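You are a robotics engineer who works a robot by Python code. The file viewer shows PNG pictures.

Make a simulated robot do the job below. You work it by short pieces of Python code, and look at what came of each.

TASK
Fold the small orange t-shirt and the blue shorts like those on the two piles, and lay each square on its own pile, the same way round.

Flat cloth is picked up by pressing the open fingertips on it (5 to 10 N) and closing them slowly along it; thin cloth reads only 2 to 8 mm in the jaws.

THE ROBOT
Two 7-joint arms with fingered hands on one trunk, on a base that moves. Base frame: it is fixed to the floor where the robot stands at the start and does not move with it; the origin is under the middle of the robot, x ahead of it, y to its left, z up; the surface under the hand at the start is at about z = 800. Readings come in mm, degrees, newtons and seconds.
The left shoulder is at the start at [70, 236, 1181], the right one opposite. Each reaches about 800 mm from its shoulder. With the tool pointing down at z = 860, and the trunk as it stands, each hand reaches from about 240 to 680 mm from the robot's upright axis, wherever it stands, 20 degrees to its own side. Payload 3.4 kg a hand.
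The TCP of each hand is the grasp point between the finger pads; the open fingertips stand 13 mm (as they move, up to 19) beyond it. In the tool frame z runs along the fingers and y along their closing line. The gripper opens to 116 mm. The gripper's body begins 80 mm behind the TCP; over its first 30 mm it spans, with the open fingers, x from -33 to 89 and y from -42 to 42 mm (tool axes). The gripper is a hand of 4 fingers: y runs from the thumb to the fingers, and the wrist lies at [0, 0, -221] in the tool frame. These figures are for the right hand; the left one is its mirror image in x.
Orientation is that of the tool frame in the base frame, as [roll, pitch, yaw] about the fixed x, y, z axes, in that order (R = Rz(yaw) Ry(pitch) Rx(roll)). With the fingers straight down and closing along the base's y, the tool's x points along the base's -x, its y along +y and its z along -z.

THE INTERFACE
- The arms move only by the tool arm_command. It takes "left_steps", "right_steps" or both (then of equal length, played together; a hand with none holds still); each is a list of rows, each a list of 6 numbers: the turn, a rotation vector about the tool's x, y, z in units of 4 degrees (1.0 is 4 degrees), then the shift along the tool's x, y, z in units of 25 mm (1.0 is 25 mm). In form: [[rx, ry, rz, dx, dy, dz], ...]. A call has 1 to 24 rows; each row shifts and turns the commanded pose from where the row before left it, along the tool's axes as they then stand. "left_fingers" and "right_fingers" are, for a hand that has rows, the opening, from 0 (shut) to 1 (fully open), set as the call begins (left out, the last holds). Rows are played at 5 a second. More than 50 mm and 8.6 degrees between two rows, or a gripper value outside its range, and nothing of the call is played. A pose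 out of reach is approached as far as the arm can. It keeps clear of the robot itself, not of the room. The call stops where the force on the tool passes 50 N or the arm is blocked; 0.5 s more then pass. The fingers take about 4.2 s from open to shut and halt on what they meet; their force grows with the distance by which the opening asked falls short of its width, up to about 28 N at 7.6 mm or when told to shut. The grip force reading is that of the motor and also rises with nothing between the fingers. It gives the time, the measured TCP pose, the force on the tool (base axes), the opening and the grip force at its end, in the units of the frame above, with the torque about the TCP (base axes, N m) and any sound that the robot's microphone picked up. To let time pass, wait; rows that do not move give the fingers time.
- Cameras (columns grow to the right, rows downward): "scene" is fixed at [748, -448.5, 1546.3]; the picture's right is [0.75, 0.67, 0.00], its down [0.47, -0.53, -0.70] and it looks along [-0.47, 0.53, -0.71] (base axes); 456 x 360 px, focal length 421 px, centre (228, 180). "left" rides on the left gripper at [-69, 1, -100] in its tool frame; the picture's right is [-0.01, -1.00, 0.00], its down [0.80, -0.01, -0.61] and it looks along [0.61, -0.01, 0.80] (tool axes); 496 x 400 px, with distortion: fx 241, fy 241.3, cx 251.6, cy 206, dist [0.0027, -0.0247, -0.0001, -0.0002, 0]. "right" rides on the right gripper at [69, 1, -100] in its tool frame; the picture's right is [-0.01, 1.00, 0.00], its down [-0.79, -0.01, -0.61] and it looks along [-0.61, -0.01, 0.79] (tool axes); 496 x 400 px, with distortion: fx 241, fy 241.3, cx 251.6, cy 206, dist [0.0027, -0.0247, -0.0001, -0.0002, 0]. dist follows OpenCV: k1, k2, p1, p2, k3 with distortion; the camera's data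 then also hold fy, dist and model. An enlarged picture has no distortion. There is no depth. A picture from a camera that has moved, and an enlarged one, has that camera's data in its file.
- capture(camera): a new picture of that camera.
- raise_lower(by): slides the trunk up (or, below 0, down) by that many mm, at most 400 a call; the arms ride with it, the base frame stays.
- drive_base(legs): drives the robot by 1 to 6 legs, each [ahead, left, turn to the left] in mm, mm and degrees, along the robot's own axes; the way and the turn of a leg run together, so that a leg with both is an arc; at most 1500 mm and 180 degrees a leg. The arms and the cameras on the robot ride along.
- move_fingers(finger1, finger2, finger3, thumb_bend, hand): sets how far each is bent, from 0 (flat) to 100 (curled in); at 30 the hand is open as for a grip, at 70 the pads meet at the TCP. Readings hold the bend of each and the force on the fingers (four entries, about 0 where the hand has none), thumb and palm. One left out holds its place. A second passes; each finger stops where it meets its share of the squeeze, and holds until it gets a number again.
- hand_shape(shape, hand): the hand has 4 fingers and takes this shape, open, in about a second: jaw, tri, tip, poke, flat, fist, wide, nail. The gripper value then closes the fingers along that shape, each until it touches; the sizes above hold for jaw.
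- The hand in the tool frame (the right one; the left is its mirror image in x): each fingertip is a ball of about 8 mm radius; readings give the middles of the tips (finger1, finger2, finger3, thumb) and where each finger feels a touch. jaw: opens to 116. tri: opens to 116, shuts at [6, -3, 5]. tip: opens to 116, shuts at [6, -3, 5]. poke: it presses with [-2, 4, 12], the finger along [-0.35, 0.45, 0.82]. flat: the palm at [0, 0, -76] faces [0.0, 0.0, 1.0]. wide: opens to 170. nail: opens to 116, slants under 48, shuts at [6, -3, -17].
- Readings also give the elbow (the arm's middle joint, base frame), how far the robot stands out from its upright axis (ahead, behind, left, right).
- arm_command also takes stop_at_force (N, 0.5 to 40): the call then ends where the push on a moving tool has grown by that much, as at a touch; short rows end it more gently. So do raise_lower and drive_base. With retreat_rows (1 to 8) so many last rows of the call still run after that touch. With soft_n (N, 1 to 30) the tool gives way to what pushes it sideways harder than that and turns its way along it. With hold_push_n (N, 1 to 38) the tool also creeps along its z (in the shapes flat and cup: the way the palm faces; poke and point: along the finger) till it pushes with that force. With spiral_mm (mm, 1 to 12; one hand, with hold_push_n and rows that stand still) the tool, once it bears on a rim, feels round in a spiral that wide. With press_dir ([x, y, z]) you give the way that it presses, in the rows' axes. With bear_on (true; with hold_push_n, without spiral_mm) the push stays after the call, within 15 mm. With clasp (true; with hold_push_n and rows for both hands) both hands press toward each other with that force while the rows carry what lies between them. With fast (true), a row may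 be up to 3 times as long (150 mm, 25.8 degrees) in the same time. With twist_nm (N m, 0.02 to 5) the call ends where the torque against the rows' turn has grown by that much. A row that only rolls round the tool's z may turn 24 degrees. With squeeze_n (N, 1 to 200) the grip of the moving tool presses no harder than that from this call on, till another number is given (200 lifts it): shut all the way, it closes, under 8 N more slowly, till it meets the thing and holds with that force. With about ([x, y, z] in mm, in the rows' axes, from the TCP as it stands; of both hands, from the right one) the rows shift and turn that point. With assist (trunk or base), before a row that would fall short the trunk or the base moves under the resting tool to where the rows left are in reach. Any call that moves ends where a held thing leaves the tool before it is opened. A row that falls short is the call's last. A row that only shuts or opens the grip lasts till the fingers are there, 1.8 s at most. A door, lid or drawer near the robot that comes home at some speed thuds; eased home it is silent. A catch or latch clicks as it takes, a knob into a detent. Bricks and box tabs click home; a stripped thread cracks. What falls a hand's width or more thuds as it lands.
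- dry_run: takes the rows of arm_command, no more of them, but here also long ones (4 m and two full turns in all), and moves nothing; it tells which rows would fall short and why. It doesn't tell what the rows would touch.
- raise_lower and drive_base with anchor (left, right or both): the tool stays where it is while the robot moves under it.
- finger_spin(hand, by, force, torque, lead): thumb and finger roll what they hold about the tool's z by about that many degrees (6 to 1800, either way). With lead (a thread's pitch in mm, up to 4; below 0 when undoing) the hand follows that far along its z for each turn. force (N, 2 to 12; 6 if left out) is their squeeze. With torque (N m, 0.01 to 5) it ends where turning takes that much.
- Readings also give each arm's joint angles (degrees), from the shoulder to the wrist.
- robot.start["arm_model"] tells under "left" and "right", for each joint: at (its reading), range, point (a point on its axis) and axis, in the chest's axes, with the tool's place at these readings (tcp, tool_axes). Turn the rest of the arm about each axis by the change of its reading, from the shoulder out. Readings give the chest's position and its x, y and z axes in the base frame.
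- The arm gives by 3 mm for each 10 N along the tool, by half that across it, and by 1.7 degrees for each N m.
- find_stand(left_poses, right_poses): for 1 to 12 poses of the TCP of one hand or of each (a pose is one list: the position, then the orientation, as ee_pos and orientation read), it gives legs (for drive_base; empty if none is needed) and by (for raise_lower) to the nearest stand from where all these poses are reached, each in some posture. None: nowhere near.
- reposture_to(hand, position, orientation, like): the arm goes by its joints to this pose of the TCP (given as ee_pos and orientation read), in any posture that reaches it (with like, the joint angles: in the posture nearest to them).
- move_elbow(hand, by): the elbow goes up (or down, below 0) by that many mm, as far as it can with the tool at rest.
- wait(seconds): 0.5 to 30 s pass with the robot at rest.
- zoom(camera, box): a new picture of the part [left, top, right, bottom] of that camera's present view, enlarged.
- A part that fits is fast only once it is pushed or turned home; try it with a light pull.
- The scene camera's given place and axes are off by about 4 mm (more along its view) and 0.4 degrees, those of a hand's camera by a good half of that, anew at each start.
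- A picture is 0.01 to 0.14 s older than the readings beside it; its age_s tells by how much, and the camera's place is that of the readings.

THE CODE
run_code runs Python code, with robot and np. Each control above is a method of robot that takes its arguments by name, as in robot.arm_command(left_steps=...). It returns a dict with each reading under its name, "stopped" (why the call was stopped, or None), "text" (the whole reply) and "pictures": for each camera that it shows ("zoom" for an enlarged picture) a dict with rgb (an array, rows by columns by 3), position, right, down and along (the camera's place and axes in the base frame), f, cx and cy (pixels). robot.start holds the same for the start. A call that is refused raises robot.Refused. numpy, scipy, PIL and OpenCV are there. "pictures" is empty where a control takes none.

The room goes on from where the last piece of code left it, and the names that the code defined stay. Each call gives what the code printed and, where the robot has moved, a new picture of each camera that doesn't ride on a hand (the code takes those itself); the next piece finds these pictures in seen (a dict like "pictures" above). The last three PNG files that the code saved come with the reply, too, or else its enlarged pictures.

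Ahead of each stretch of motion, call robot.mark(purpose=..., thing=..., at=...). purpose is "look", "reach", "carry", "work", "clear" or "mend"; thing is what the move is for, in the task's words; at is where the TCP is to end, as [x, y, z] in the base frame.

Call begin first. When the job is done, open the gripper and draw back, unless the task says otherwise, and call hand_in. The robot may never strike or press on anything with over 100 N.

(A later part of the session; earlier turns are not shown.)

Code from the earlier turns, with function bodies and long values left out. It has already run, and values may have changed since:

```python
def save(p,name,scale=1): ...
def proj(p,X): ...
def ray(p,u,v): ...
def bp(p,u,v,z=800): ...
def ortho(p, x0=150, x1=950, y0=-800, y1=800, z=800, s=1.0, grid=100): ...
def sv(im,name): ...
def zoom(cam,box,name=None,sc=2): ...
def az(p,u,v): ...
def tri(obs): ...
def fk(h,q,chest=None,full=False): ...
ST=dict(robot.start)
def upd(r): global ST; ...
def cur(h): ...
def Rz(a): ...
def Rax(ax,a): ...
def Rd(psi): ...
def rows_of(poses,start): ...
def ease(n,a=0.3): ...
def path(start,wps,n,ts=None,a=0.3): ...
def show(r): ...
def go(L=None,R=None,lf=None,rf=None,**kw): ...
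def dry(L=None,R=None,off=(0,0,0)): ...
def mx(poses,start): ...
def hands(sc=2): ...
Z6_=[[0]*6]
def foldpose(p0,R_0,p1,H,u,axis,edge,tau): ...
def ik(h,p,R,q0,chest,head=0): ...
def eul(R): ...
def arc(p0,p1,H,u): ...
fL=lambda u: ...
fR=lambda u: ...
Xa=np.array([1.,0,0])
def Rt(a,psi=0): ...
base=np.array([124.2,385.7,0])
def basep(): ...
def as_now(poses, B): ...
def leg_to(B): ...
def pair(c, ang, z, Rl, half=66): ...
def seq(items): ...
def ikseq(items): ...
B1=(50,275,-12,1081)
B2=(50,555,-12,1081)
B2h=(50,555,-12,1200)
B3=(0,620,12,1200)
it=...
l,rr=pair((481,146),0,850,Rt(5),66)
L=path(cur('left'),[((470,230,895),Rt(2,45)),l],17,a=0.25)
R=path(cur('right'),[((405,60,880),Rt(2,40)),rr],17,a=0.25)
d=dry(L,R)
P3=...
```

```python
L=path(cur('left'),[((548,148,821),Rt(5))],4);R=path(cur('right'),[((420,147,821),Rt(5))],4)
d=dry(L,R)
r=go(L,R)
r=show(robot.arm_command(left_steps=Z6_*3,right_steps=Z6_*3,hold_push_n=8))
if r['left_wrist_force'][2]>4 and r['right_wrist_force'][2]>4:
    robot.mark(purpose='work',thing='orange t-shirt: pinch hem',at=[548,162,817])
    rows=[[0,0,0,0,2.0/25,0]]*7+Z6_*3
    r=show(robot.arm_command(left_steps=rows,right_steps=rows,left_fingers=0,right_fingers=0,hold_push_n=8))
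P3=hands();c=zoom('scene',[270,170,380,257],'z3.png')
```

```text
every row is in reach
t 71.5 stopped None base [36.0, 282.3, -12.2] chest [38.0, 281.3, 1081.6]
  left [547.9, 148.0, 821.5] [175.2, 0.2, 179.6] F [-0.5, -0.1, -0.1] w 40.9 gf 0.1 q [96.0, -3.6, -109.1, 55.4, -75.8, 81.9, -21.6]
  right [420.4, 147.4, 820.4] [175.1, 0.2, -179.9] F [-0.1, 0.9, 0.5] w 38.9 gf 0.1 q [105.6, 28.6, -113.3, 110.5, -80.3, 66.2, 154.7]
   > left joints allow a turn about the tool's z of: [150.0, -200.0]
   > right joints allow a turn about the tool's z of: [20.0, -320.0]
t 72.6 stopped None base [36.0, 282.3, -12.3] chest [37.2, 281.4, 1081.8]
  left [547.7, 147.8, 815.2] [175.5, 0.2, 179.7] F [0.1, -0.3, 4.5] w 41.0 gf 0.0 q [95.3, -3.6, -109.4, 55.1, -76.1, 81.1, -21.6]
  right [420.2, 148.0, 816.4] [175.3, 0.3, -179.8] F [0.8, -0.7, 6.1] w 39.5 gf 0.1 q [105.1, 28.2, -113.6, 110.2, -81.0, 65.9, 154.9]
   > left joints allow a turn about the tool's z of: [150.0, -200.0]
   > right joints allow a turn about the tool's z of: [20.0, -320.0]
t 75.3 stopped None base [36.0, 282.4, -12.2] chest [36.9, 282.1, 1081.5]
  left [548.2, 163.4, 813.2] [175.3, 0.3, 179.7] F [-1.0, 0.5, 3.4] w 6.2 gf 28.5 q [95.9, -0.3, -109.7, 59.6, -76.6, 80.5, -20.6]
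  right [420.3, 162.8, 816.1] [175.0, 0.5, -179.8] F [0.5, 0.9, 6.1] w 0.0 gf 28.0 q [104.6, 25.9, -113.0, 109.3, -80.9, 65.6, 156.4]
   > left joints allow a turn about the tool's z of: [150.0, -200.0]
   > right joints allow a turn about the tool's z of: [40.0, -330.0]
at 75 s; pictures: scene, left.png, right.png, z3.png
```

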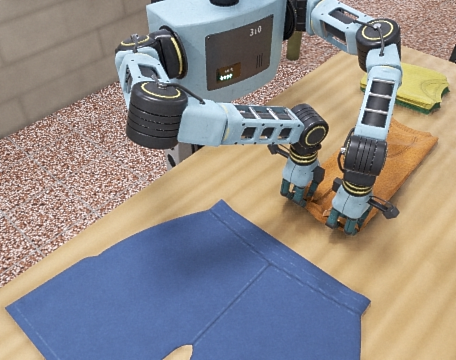

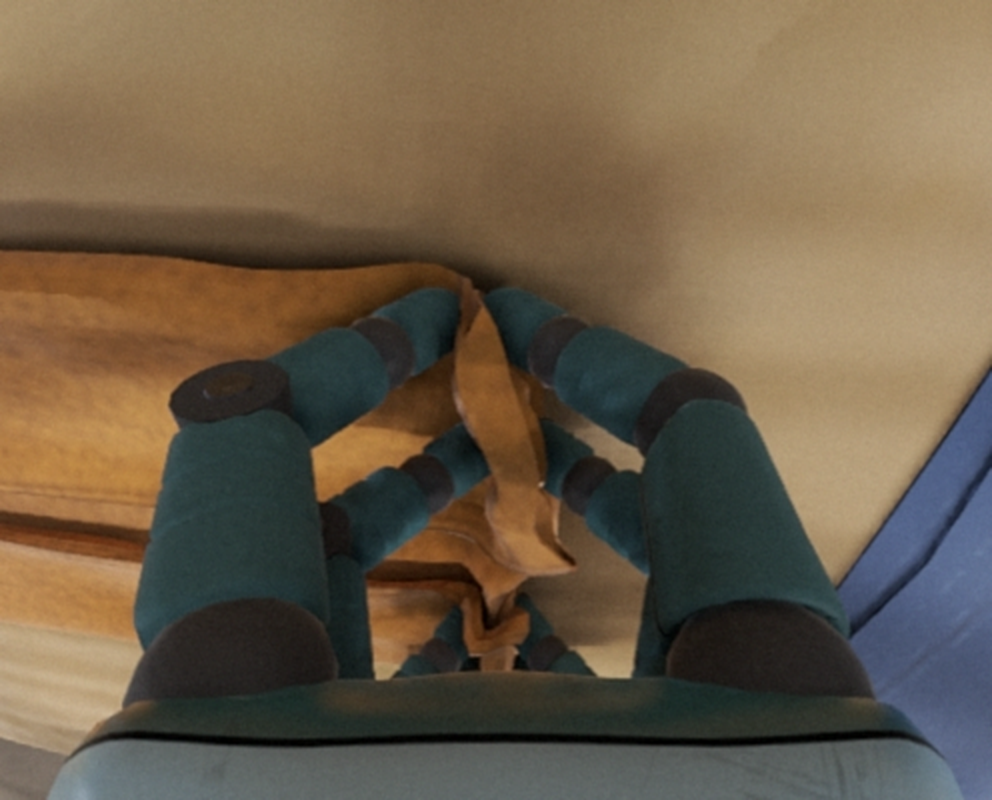

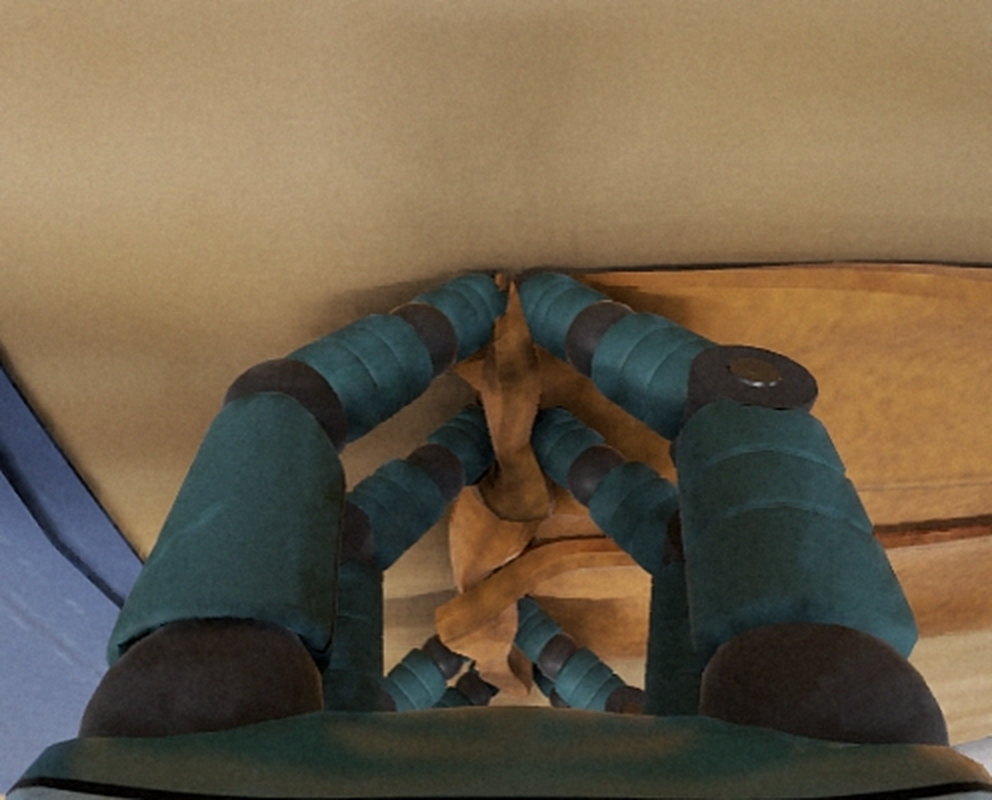

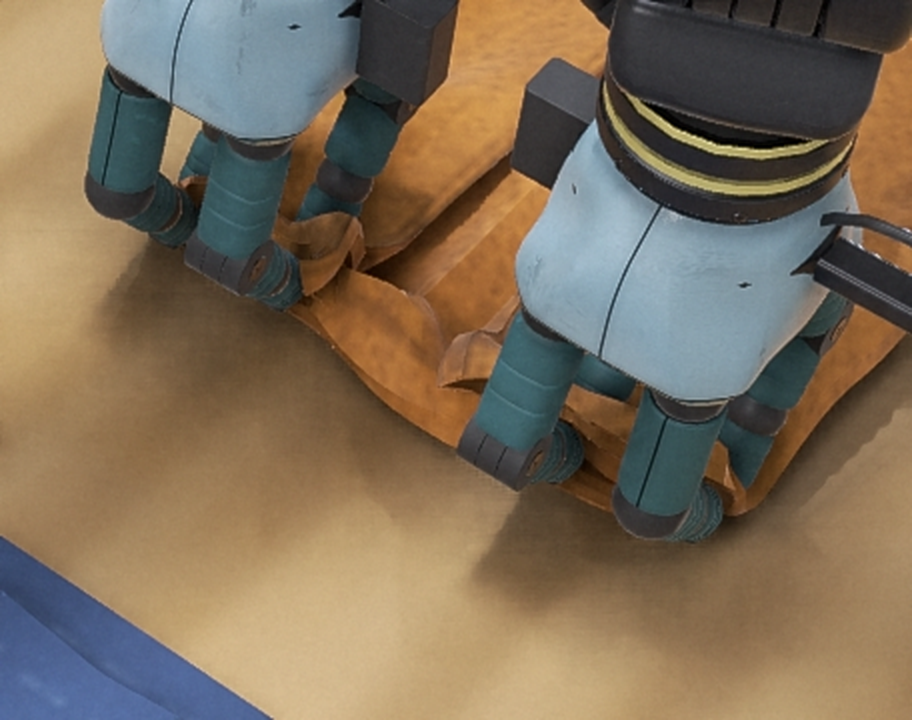

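```python
robot.mark(purpose='work',thing='orange t-shirt: fold in half',at=[552,546,835])
L=path(cur('left'),[((548,180,845),Rt(3)),((549,250,910),Rt(-5))],10);R=path(cur('right'),[((420,180,845),Rt(3)),((421,250,910),Rt(-5))],10)
d=dry(L,R)
if 'every row' in d['text']:
    r=go(L,R)
    P3=hands();c=zoom('scene',[270,90,456,260],'z3.png')
```

```text
every row is in reach
t 78.7 stopped None base [36.0, 282.3, -12.2] chest [38.2, 282.6, 1081.6]
  left [548.9, 249.0, 908.6] [-175.3, 0.1, -179.8] F [0.0, -0.3, -0.1] w 5.2 gf 27.7 q [106.6, 27.0, -103.3, 87.3, -73.5, 80.7, -19.8]
  right [421.6, 249.4, 906.7] [-175.0, -0.4, 179.6] F [-0.3, -0.3, -0.1] w 0.0 gf 28.3 q [112.8, 4.0, -103.2, 94.0, -68.9, 82.7, 163.2]
   > left joints allow a turn about the tool's z of: [150.0, -210.0]
   > right joints allow a turn about the tool's z of: [10.0, -330.0]
at 79 s; pictures: scene, left.png, right.png, z3.png
```

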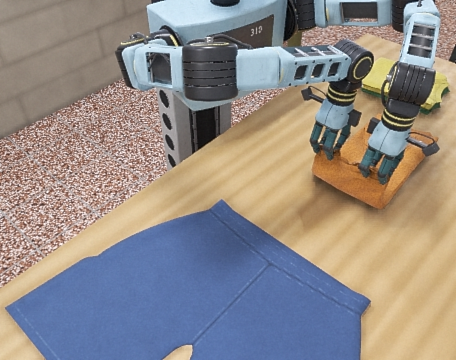

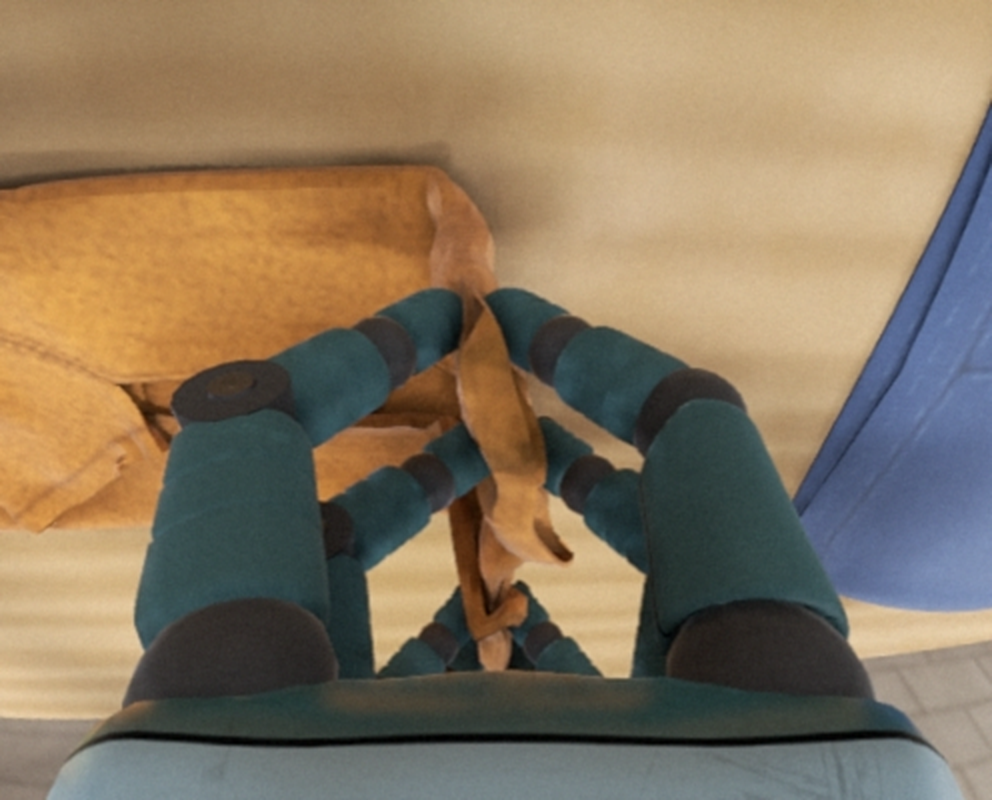

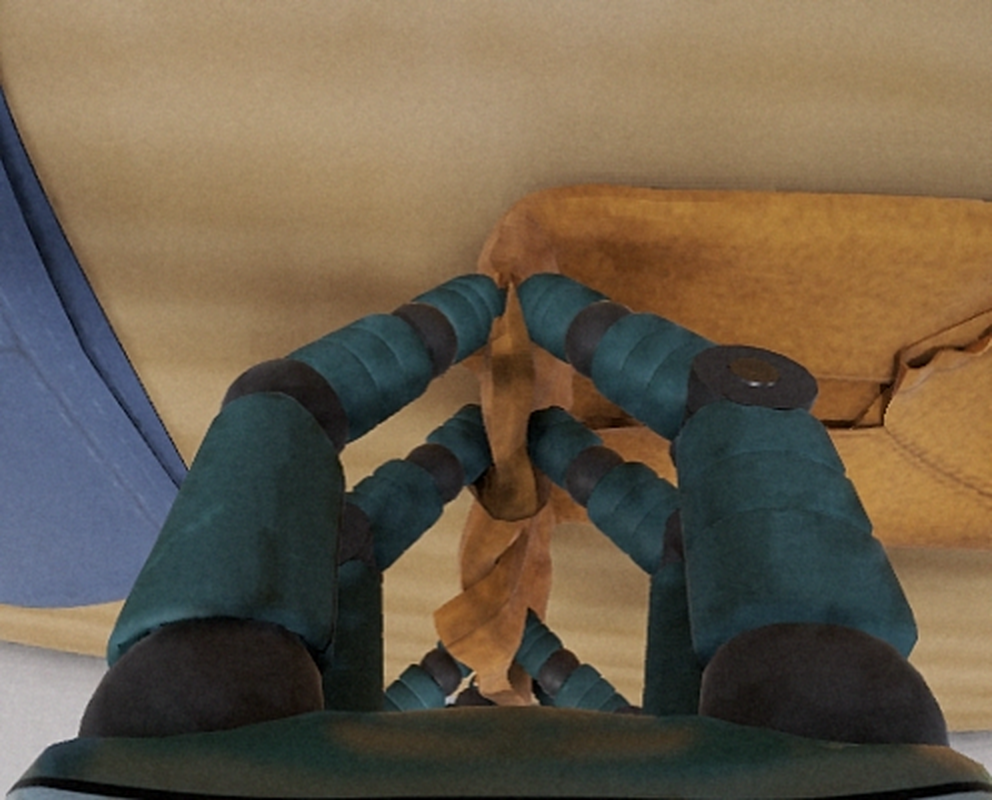

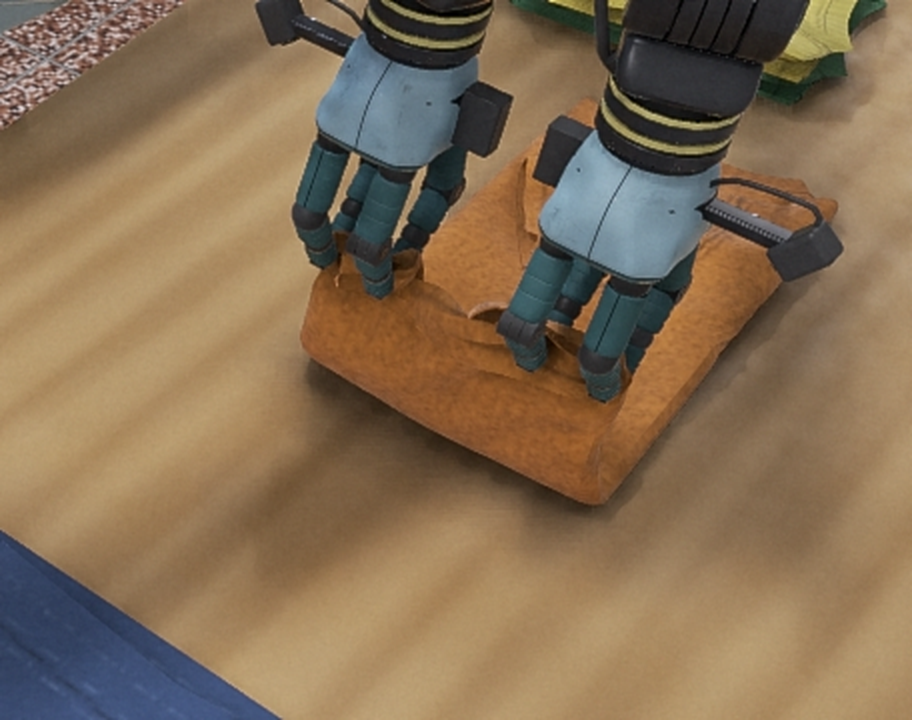

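```python
L=path(cur('left'),[((549,280,945),Rt(-6))],4);R=path(cur('right'),[((421,280,945),Rt(-6))],4)
d=dry(L,R)
if 'every row' in d['text']:
    r=go(L,R)
    x,y,h,_=basep()
    r=show(robot.drive_base(legs=[leg_to((x+2,y+226,h))]))
    P3=hands();c=zoom('scene',[300,60,456,220],'z3.png')
```

```text
every row is in reach
t 80.1 stopped None base [36.0, 282.3, -12.2] chest [38.3, 282.7, 1081.5]
  left [549.1, 280.2, 944.4] [-173.8, -0.2, -179.8] F [-0.1, -0.7, 0.1] w 5.2 gf 28.1 q [109.8, 33.6, -101.1, 90.8, -71.3, 84.2, -22.1]
  right [421.2, 280.2, 944.6] [-173.9, -0.1, -180.0] F [0.4, -0.2, -0.2] w 0.0 gf 28.2 q [115.7, -2.2, -99.4, 86.6, -65.4, 87.9, 162.8]
   > left joints allow a turn about the tool's z of: [150.0, -210.0]
   > right joints allow a turn about the tool's z of: [10.0, -330.0]
t 82.3 stopped None base [39.2, 509.0, -12.5] chest [40.9, 505.6, 1081.6]
  left [551.6, 501.3, 944.4] [-173.8, -0.2, -180.0] F [0.4, -0.3, 0.6] w 5.2 gf 27.8 q [109.8, 33.7, -101.1, 90.9, -71.3, 84.2, -22.1]
  right [423.6, 501.4, 945.0] [-173.9, -0.1, 179.8] F [-0.3, 0.6, 0.1] w 0.0 gf 28.1 q [115.7, -2.2, -99.4, 86.7, -65.4, 87.9, 162.8]
at 82 s; pictures: scene, left.png, right.png, z3.png
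```

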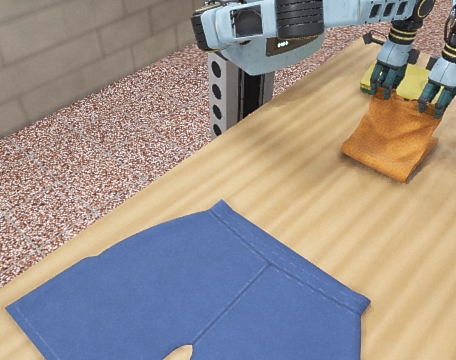

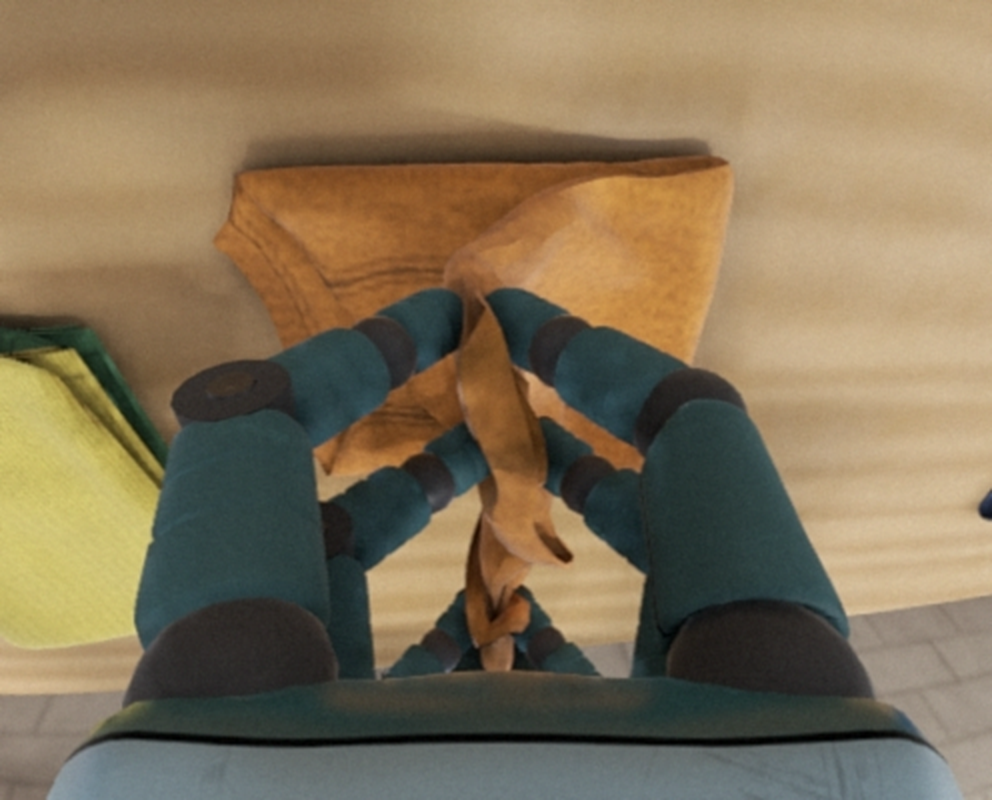

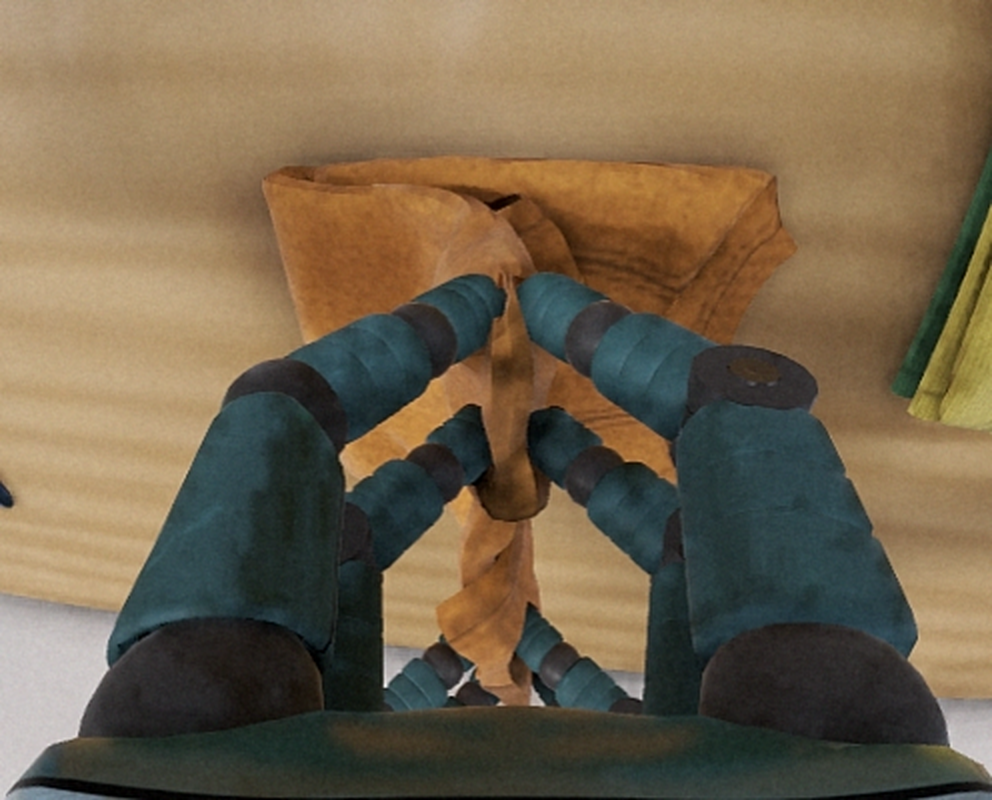

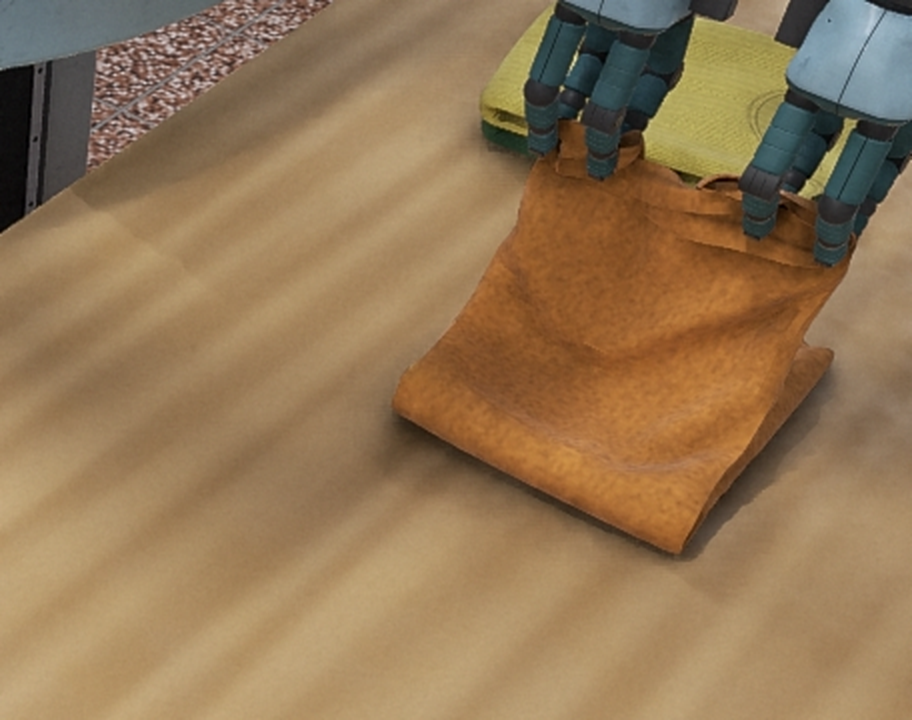

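```python
sv(np.vstack([ortho(P3['left'],360,620,300,720,z=806,s=2,grid=50),ortho(P3['right'],360,620,300,720,z=806,s=2,grid=50)]),'z1.png')
print('far sh',tri([(P3['left'],238/2,173/2),(c,833/2,350/2)]),bp(P3['left'],238/2,173/2,806),'near sh',tri([(P3['right'],776/2,178/2),(P3['left'],328/2,476/2)]))
print('collar',bp(P3['left'],214/2,241/2,802),bp(P3['right'],798/2,248/2,802))
print('fold',bp(P3['left'],730/2,163/2,812),bp(P3['right'],263/2,182/2,812))
print('pile hem corner yellow',tri([(P3['left'],75/2,349/2),(P3['right'],910/2,413/2)]),'green',tri([(P3['left'],85/2,325/2),(P3['right'],892/2,390/2)]))
```

```text
far sh (array([580.4, 599.8, 811.9]), [array([-1. , -3.8]), array([-2.2, -1.3])]) [576.3 602.1 806. ] near sh (array([399.7, 601.1, 813.7]), [array([-2.4, -0.2]), array([-1.5,  0.5])])
collar [546.4 623.4 802. ] [432.7 627.2 802. ]
fold [578.7 382.4 812. ] [403.9 372.6 812. ]
pile hem corner yellow (array([505.9, 695.6, 827.6]), [array([-3.5,  1.2]), array([-3.3, -1.2])]) green (array([507.8, 700.7, 804.9]), [array([-1.4,  0.5]), array([-1.3, -0.4])])
at 82 s; pictures: z1.png
```

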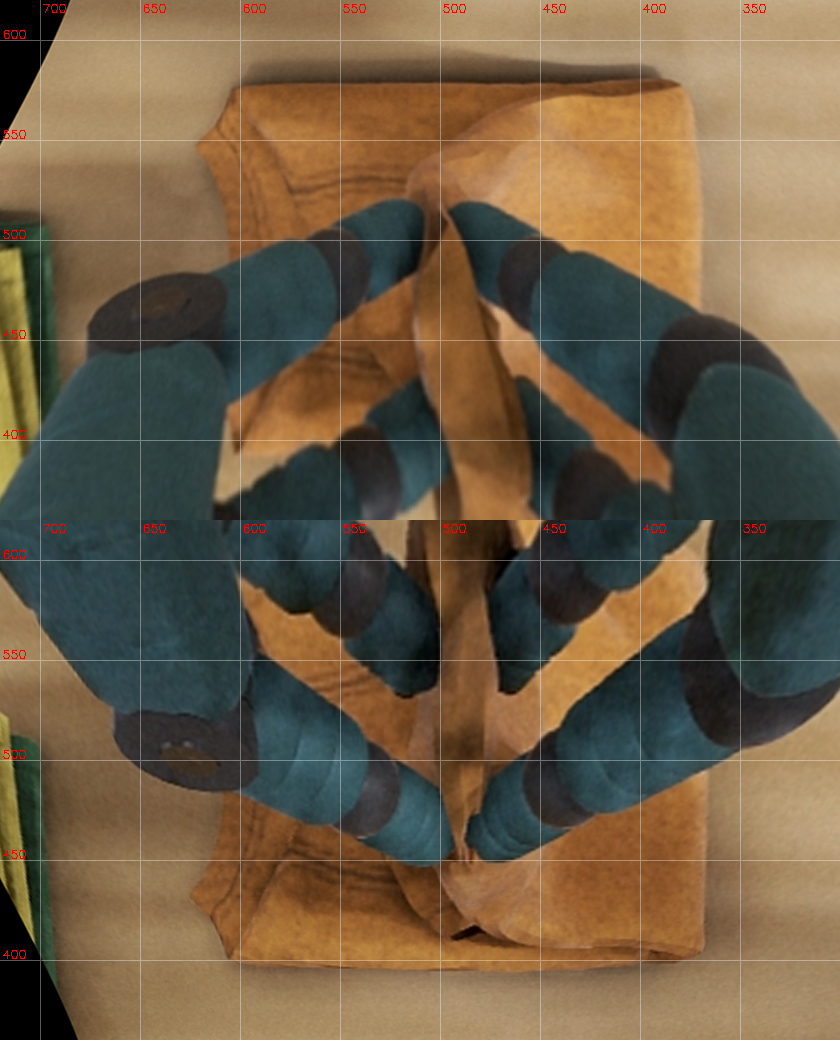

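```python
for tl in(-25,-20,-15,-10):
    L=path(cur('left'),[((553,535,895),Rt(-6+(tl+6)*.5)),((553.5,556,843),Rt(tl))],9);R=path(cur('right'),[((425,535,895),Rt(-6+(tl+6)*.5)),((425.5,554,843),Rt(tl))],9)
    d=dry(L,R)
    if 'every row' in d['text']: break
print(tl)
if 'every row' in d['text']:
    r=go(L,R)
    P3=hands();c=zoom('scene',[320,70,456,200],'z3.png')
```

```text
right hand would fall short: row 7, 8, 9 (row 7: joint 2 at its end (1 is at the shoulder); short by 6.0 mm and 1.0 degrees; no clear posture reaches the last pose from here; it does with the base 71.0 mm ahead and 71.0 to the left; it does with the tool turned by [11.0, 10.0, -4.0] degrees about the base axes; with assist the robot looks for a place from which the rows are in reach)
right hand would fall short: row 9 (row 9: joint 2 at its end (1 is at the shoulder); short by 4.0 mm and 1.0 degrees; no clear posture reaches the last pose from here; it does with the base 71.0 mm ahead and 71.0 to the left; it does with the tool turned by [11.0, 10.0, -4.0] degrees about the base axes; with assist the robot looks for a place from which the rows are in reach)
every row is in reach
-15
t 85.1 stopped None base [39.2, 509.1, -12.5] chest [40.8, 505.6, 1080.7]
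  left [553.6, 555.6, 842.4] [-165.1, 0.1, -180.0] F [0.7, -0.7, 1.5] w 5.0 gf 27.8 q [98.5, 50.4, -104.5, 102.0, -79.4, 67.9, -28.8]
  right [425.2, 553.2, 843.2] [-164.9, 0.1, -180.0] F [0.4, -0.2, 1.4] w 0.0 gf 27.9 q [102.7, -21.9, -106.1, 69.1, -75.2, 89.7, 165.1]
   > left joints allow a turn about the tool's z of: [140.0, -200.0]
   > right joints allow a turn about the tool's z of: [0.0, -330.0]
at 87 s; pictures: scene, left.png, right.png, z3.png
```

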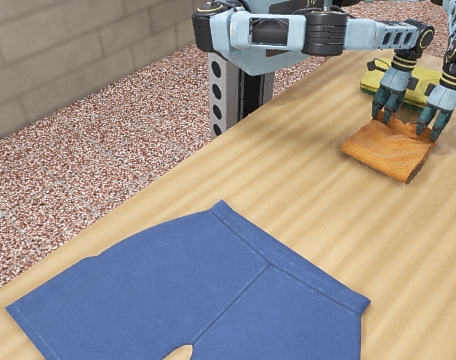

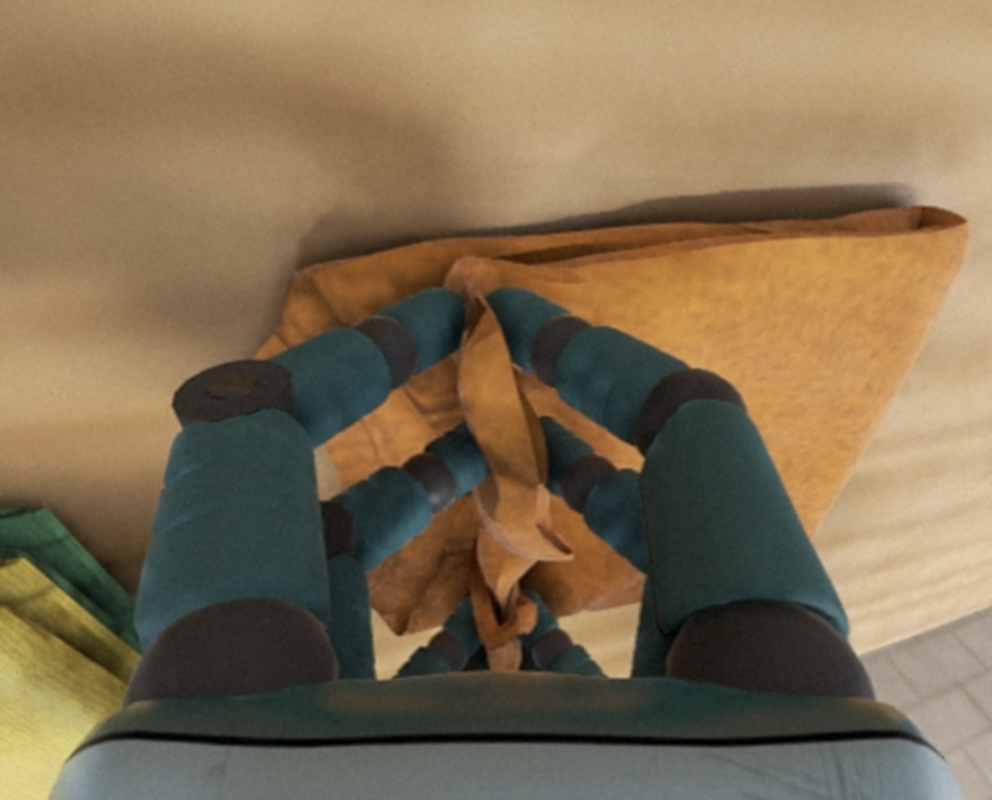

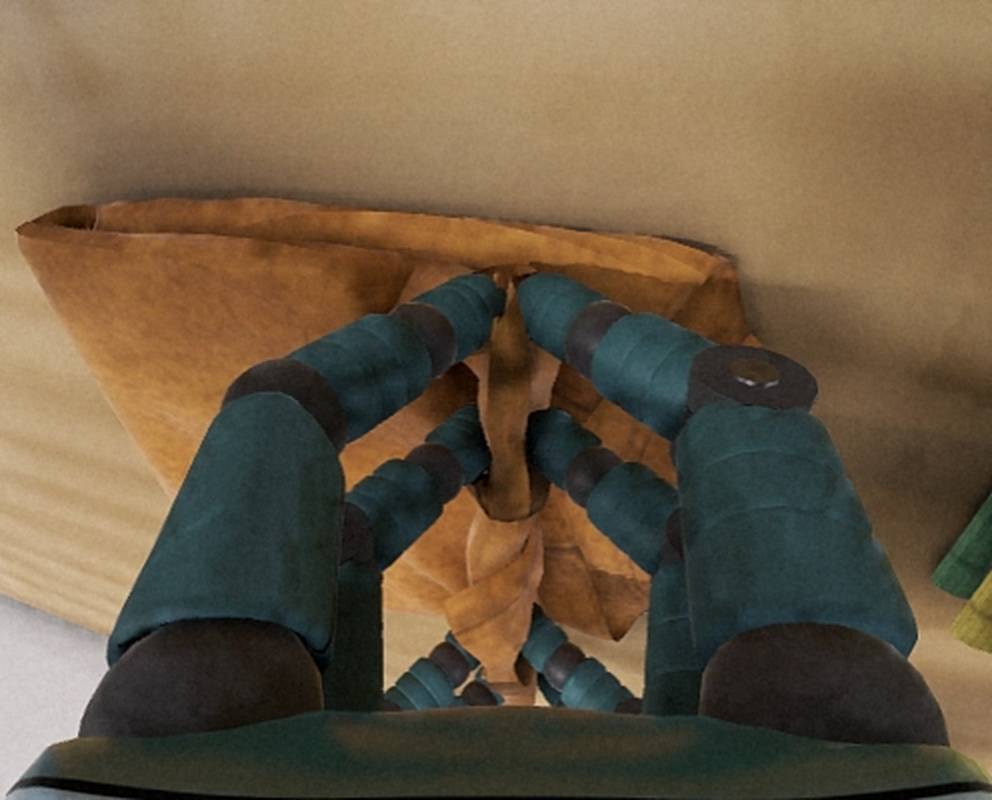

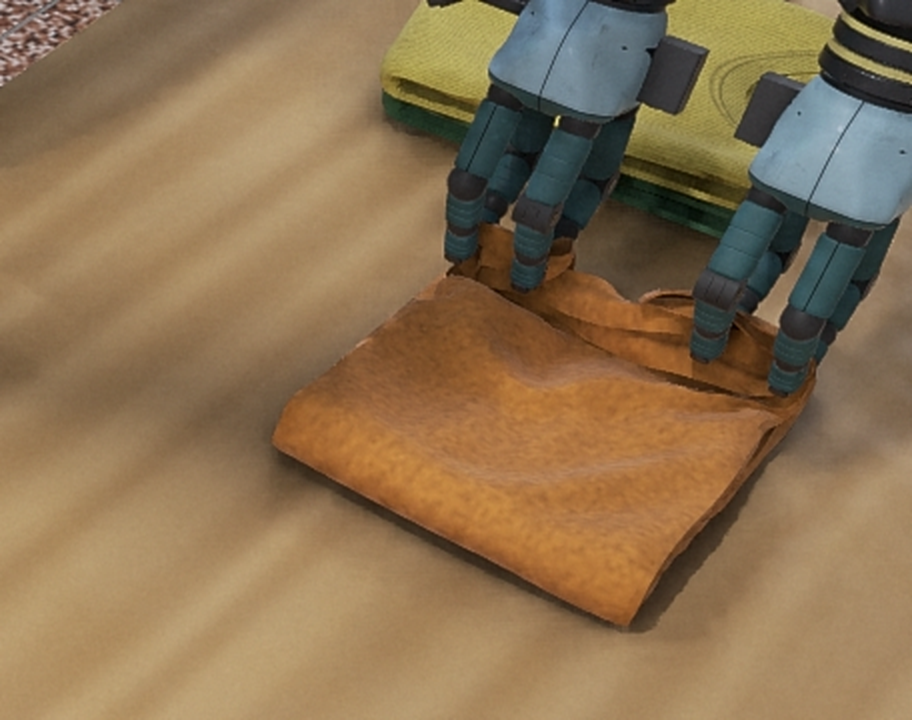

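```python
L=path(cur('left'),[((553.5,569,846),Rt(-8))],4);R=path(cur('right'),[((425.5,567,846),Rt(-8))],4)
L2=path(L[-1],[((553.5,598,846),Rt(-2)),((553.5,610,848),Rt(0))],9,a=0.15);R2=path(R[-1],[((425.5,596,846),Rt(-2)),((425.5,608,848),Rt(0))],9,a=0.15)
d=dry(L+L2,R+R2)
if 'every row' in d['text']:
    r=go(L,R)
    robot.mark(purpose='clear',thing='orange t-shirt: hem',at=[553,610,848])
    r=go(L2,R2,lf=46/116,rf=46/116)
    P3=hands();c=zoom('scene',[320,70,456,200],'z3.png')
```

```text
every row is in reach
t 90.9 stopped None base [39.2, 509.1, -12.5] chest [40.9, 505.6, 1081.6]
  left [553.7, 568.8, 846.2] [-172.0, -0.4, 180.0] F [0.3, -0.1, 0.7] w 5.0 gf 28.1 q [102.0, 47.4, -107.4, 100.6, -79.7, 73.2, -27.1]
  right [426.0, 567.1, 845.4] [-172.0, -0.2, 180.0] F [0.2, -0.6, 0.5] w 0.0 gf 28.5 q [101.9, -18.6, -103.9, 72.3, -75.5, 84.6, 165.4]
   > left joints allow a turn about the tool's z of: [140.0, -200.0]
   > right joints allow a turn about the tool's z of: [10.0, -330.0]
t 93.1 stopped None base [39.2, 509.1, -12.5] chest [40.9, 505.9, 1081.6]
  left [553.5, 610.1, 847.9] [-179.8, 0.4, 180.0] F [-0.5, -0.4, 0.1] w 46.5 gf 0.0 q [104.4, 49.5, -109.6, 102.4, -83.1, 79.4, -26.8]
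  right [425.1, 607.9, 848.4] [-179.8, -0.1, 179.9] F [-0.1, -0.5, -0.1] w 46.3 gf 0.1 q [100.1, -20.3, -101.4, 69.8, -75.8, 79.6, 165.4]
   > left joints allow a turn about the tool's z of: [140.0, -200.0]
   > right joints allow a turn about the tool's z of: [0.0, -330.0]
at 93 s; pictures: scene, left.png, right.png, z3.png
```

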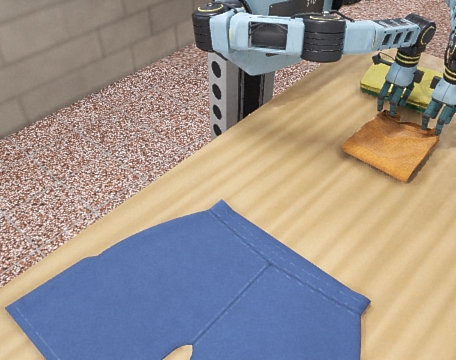

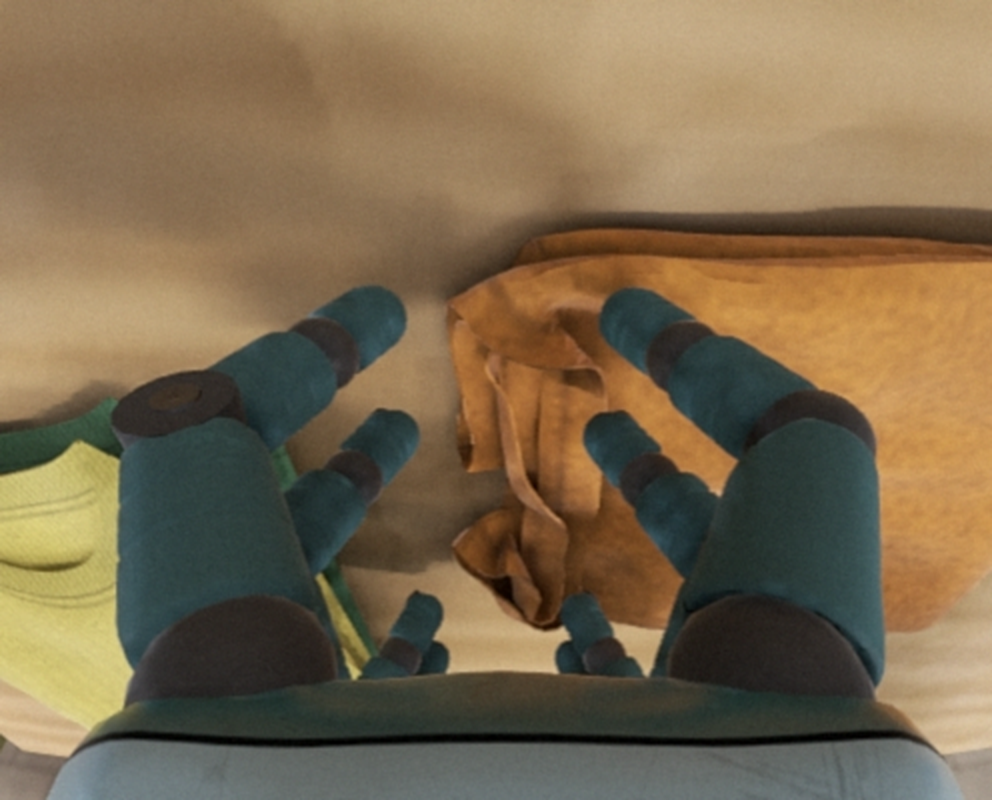

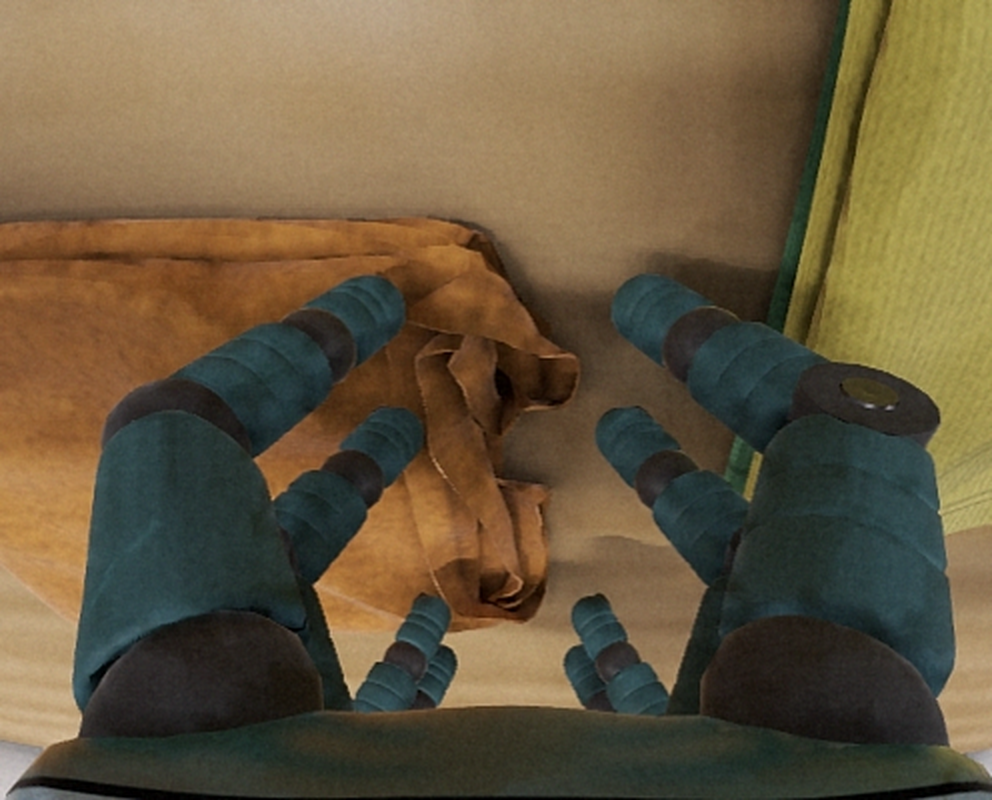

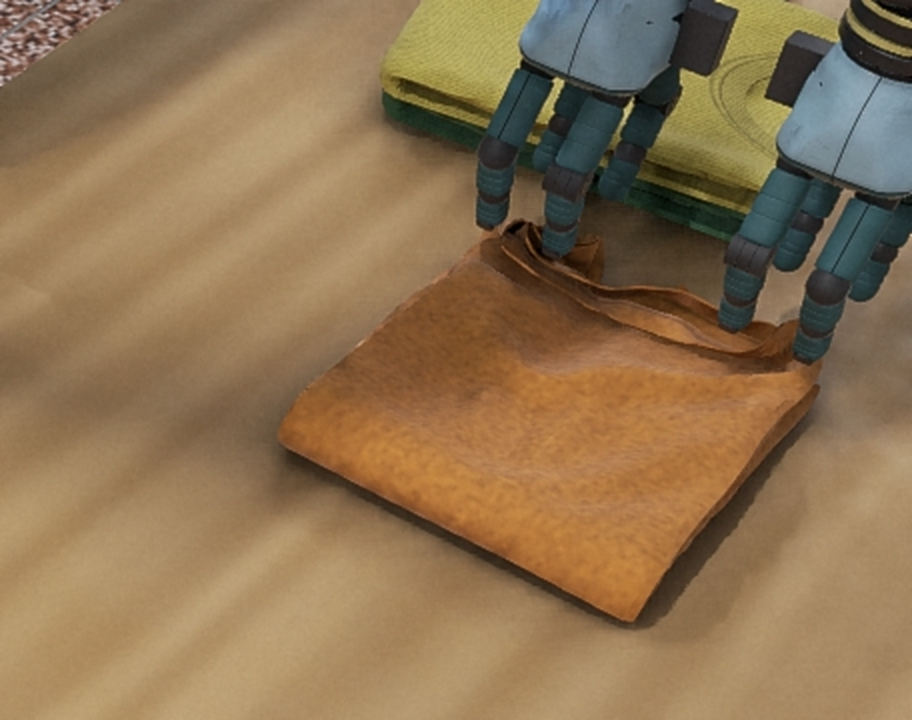

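```python
a=zoom('scene',[380,98,450,153],'z1.png');b=zoom('left',[190,100,350,330],'z2.png');c=zoom('right',[170,95,330,330],'z3.png')
```

```text
at 93 s; pictures: z1.png, z2.png, z3.png
```

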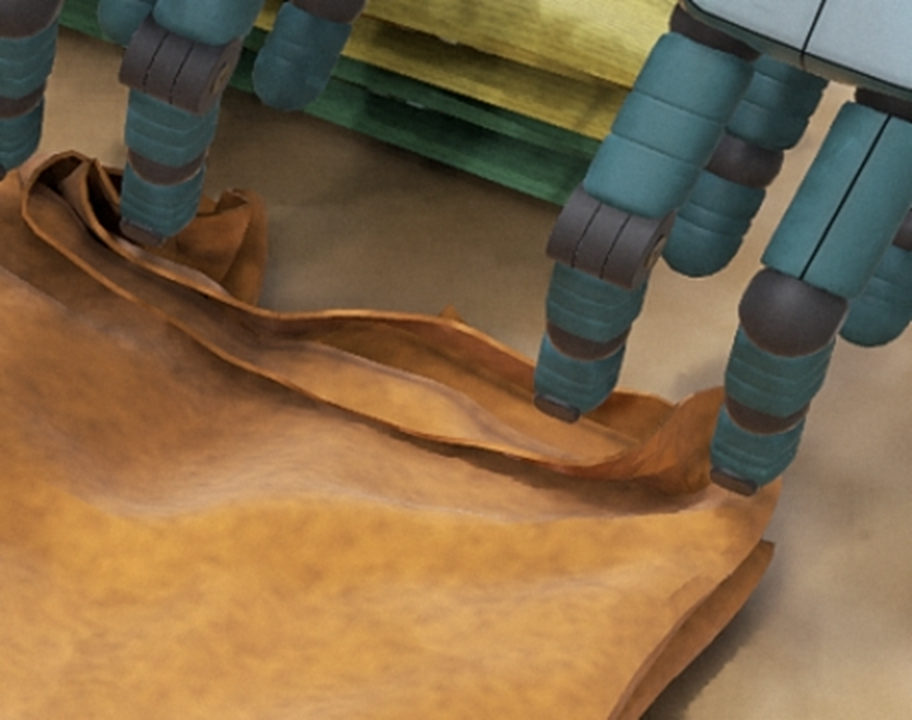

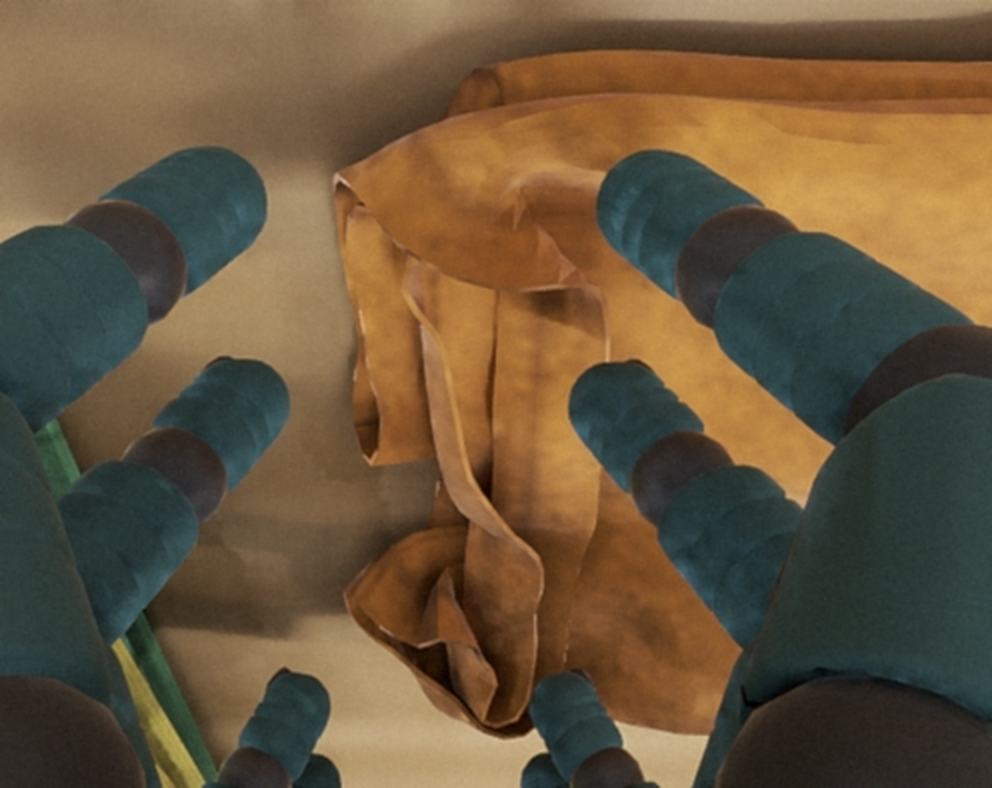

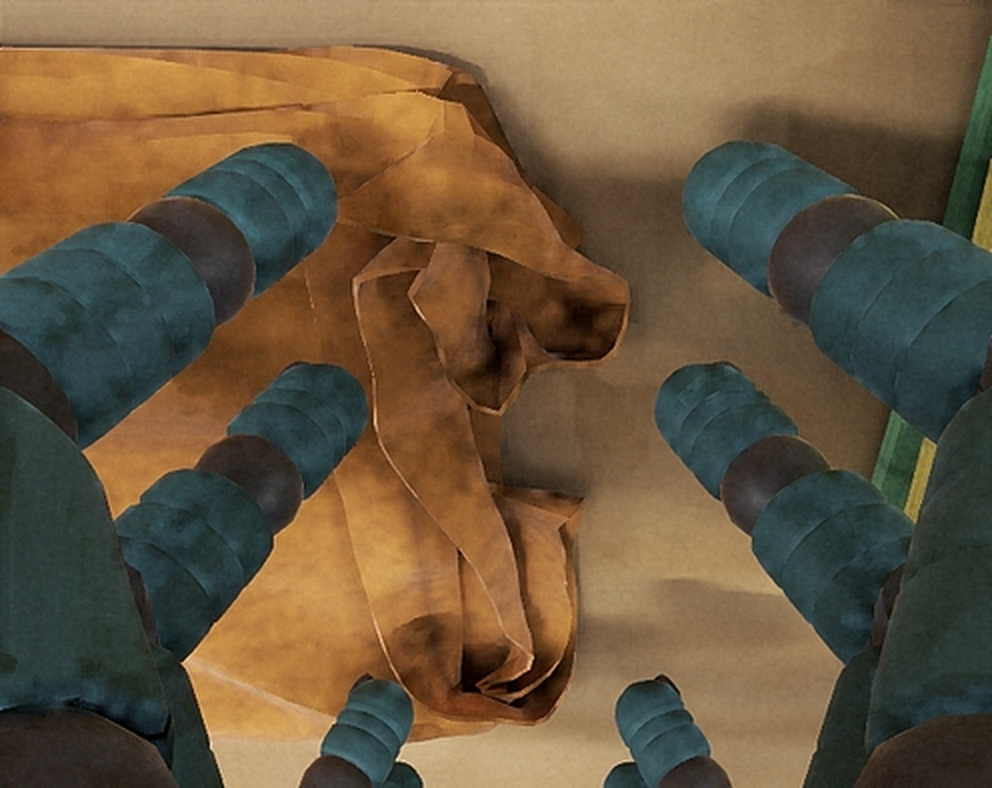

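```python
def curve(p,pts,z): return np.array([bp(p,u/2,v/2,z)[:2] for u,v in pts]).T
for z in(822,828,834):
    print(z);print(curve(b,[(583,287),(607,340),(597,520),(570,650)],z));print(curve(c,[(305,270),(335,480),(350,540),(385,660)],z));print(curve(a,[(25,215),(230,355),(400,430),(590,468)],z)-[[8],[0]])
print('2nd layer near end',tri([(c,357/2,278/2),(b,520/2,720/2)]))
print('flap near',tri([(c,628/2,295/2),(b,346/2,595/2)]),'flap far',tri([(c,583/2,497/2),(b,370/2,463/2)]),'far corner',tri([(c,545/2,718/2),(b,335/2,175/2)]))
print('sh',bp(b,478/2,68/2,811),bp(c,470/2,72/2,811))
```

```text
822
[[544.1 532.4 482.8 433.2]
 [583.2 577.3 572.9 573.6]]
[[429.6 482.8 502.6 551.5]
 [572.1 570.3 571.1 574.6]]
[[414.4 470.7 509.  544.1]
 [579.8 563.2 563.1 577.5]]
828
[[547.8 536.7 489.4 442.1]
 [584.6 578.9 574.7 575.4]]
[[426.1 476.8 495.7 542.3]
 [573.8 572.1 572.9 576.2]]
[[417.1 472.9 510.9 545.7]
 [571.3 554.8 554.7 569. ]]
834
[[551.5 540.9 496.  451.1]
 [585.9 580.6 576.5 577.2]]
[[422.6 470.8 488.8 533.1]
 [575.6 573.9 574.7 577.8]]
[[419.8 475.1 512.8 547.3]
 [562.8 546.4 546.4 560.5]]
2nd layer near end (array([423. , 585.8, 835.8]), [array([ 4.4, -0.5]), array([2.8, 0.6])])
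flap near (array([442. , 632.6, 811.4]), [array([-0.5, -0. ]), array([-0.3,  0.1])]) flap far (array([494.5, 625. , 816.2]), [array([-2.4, -0.1]), array([-2.5,  0.2])]) far corner (array([568.9, 622. , 829.4]), [array([6.7, 0.8]), array([12.1, -0.3])])
sh [579.5 603.1 811. ] [398.1 602.7 811. ]
at 93 s; pictures: none, as the robot has not moved
```

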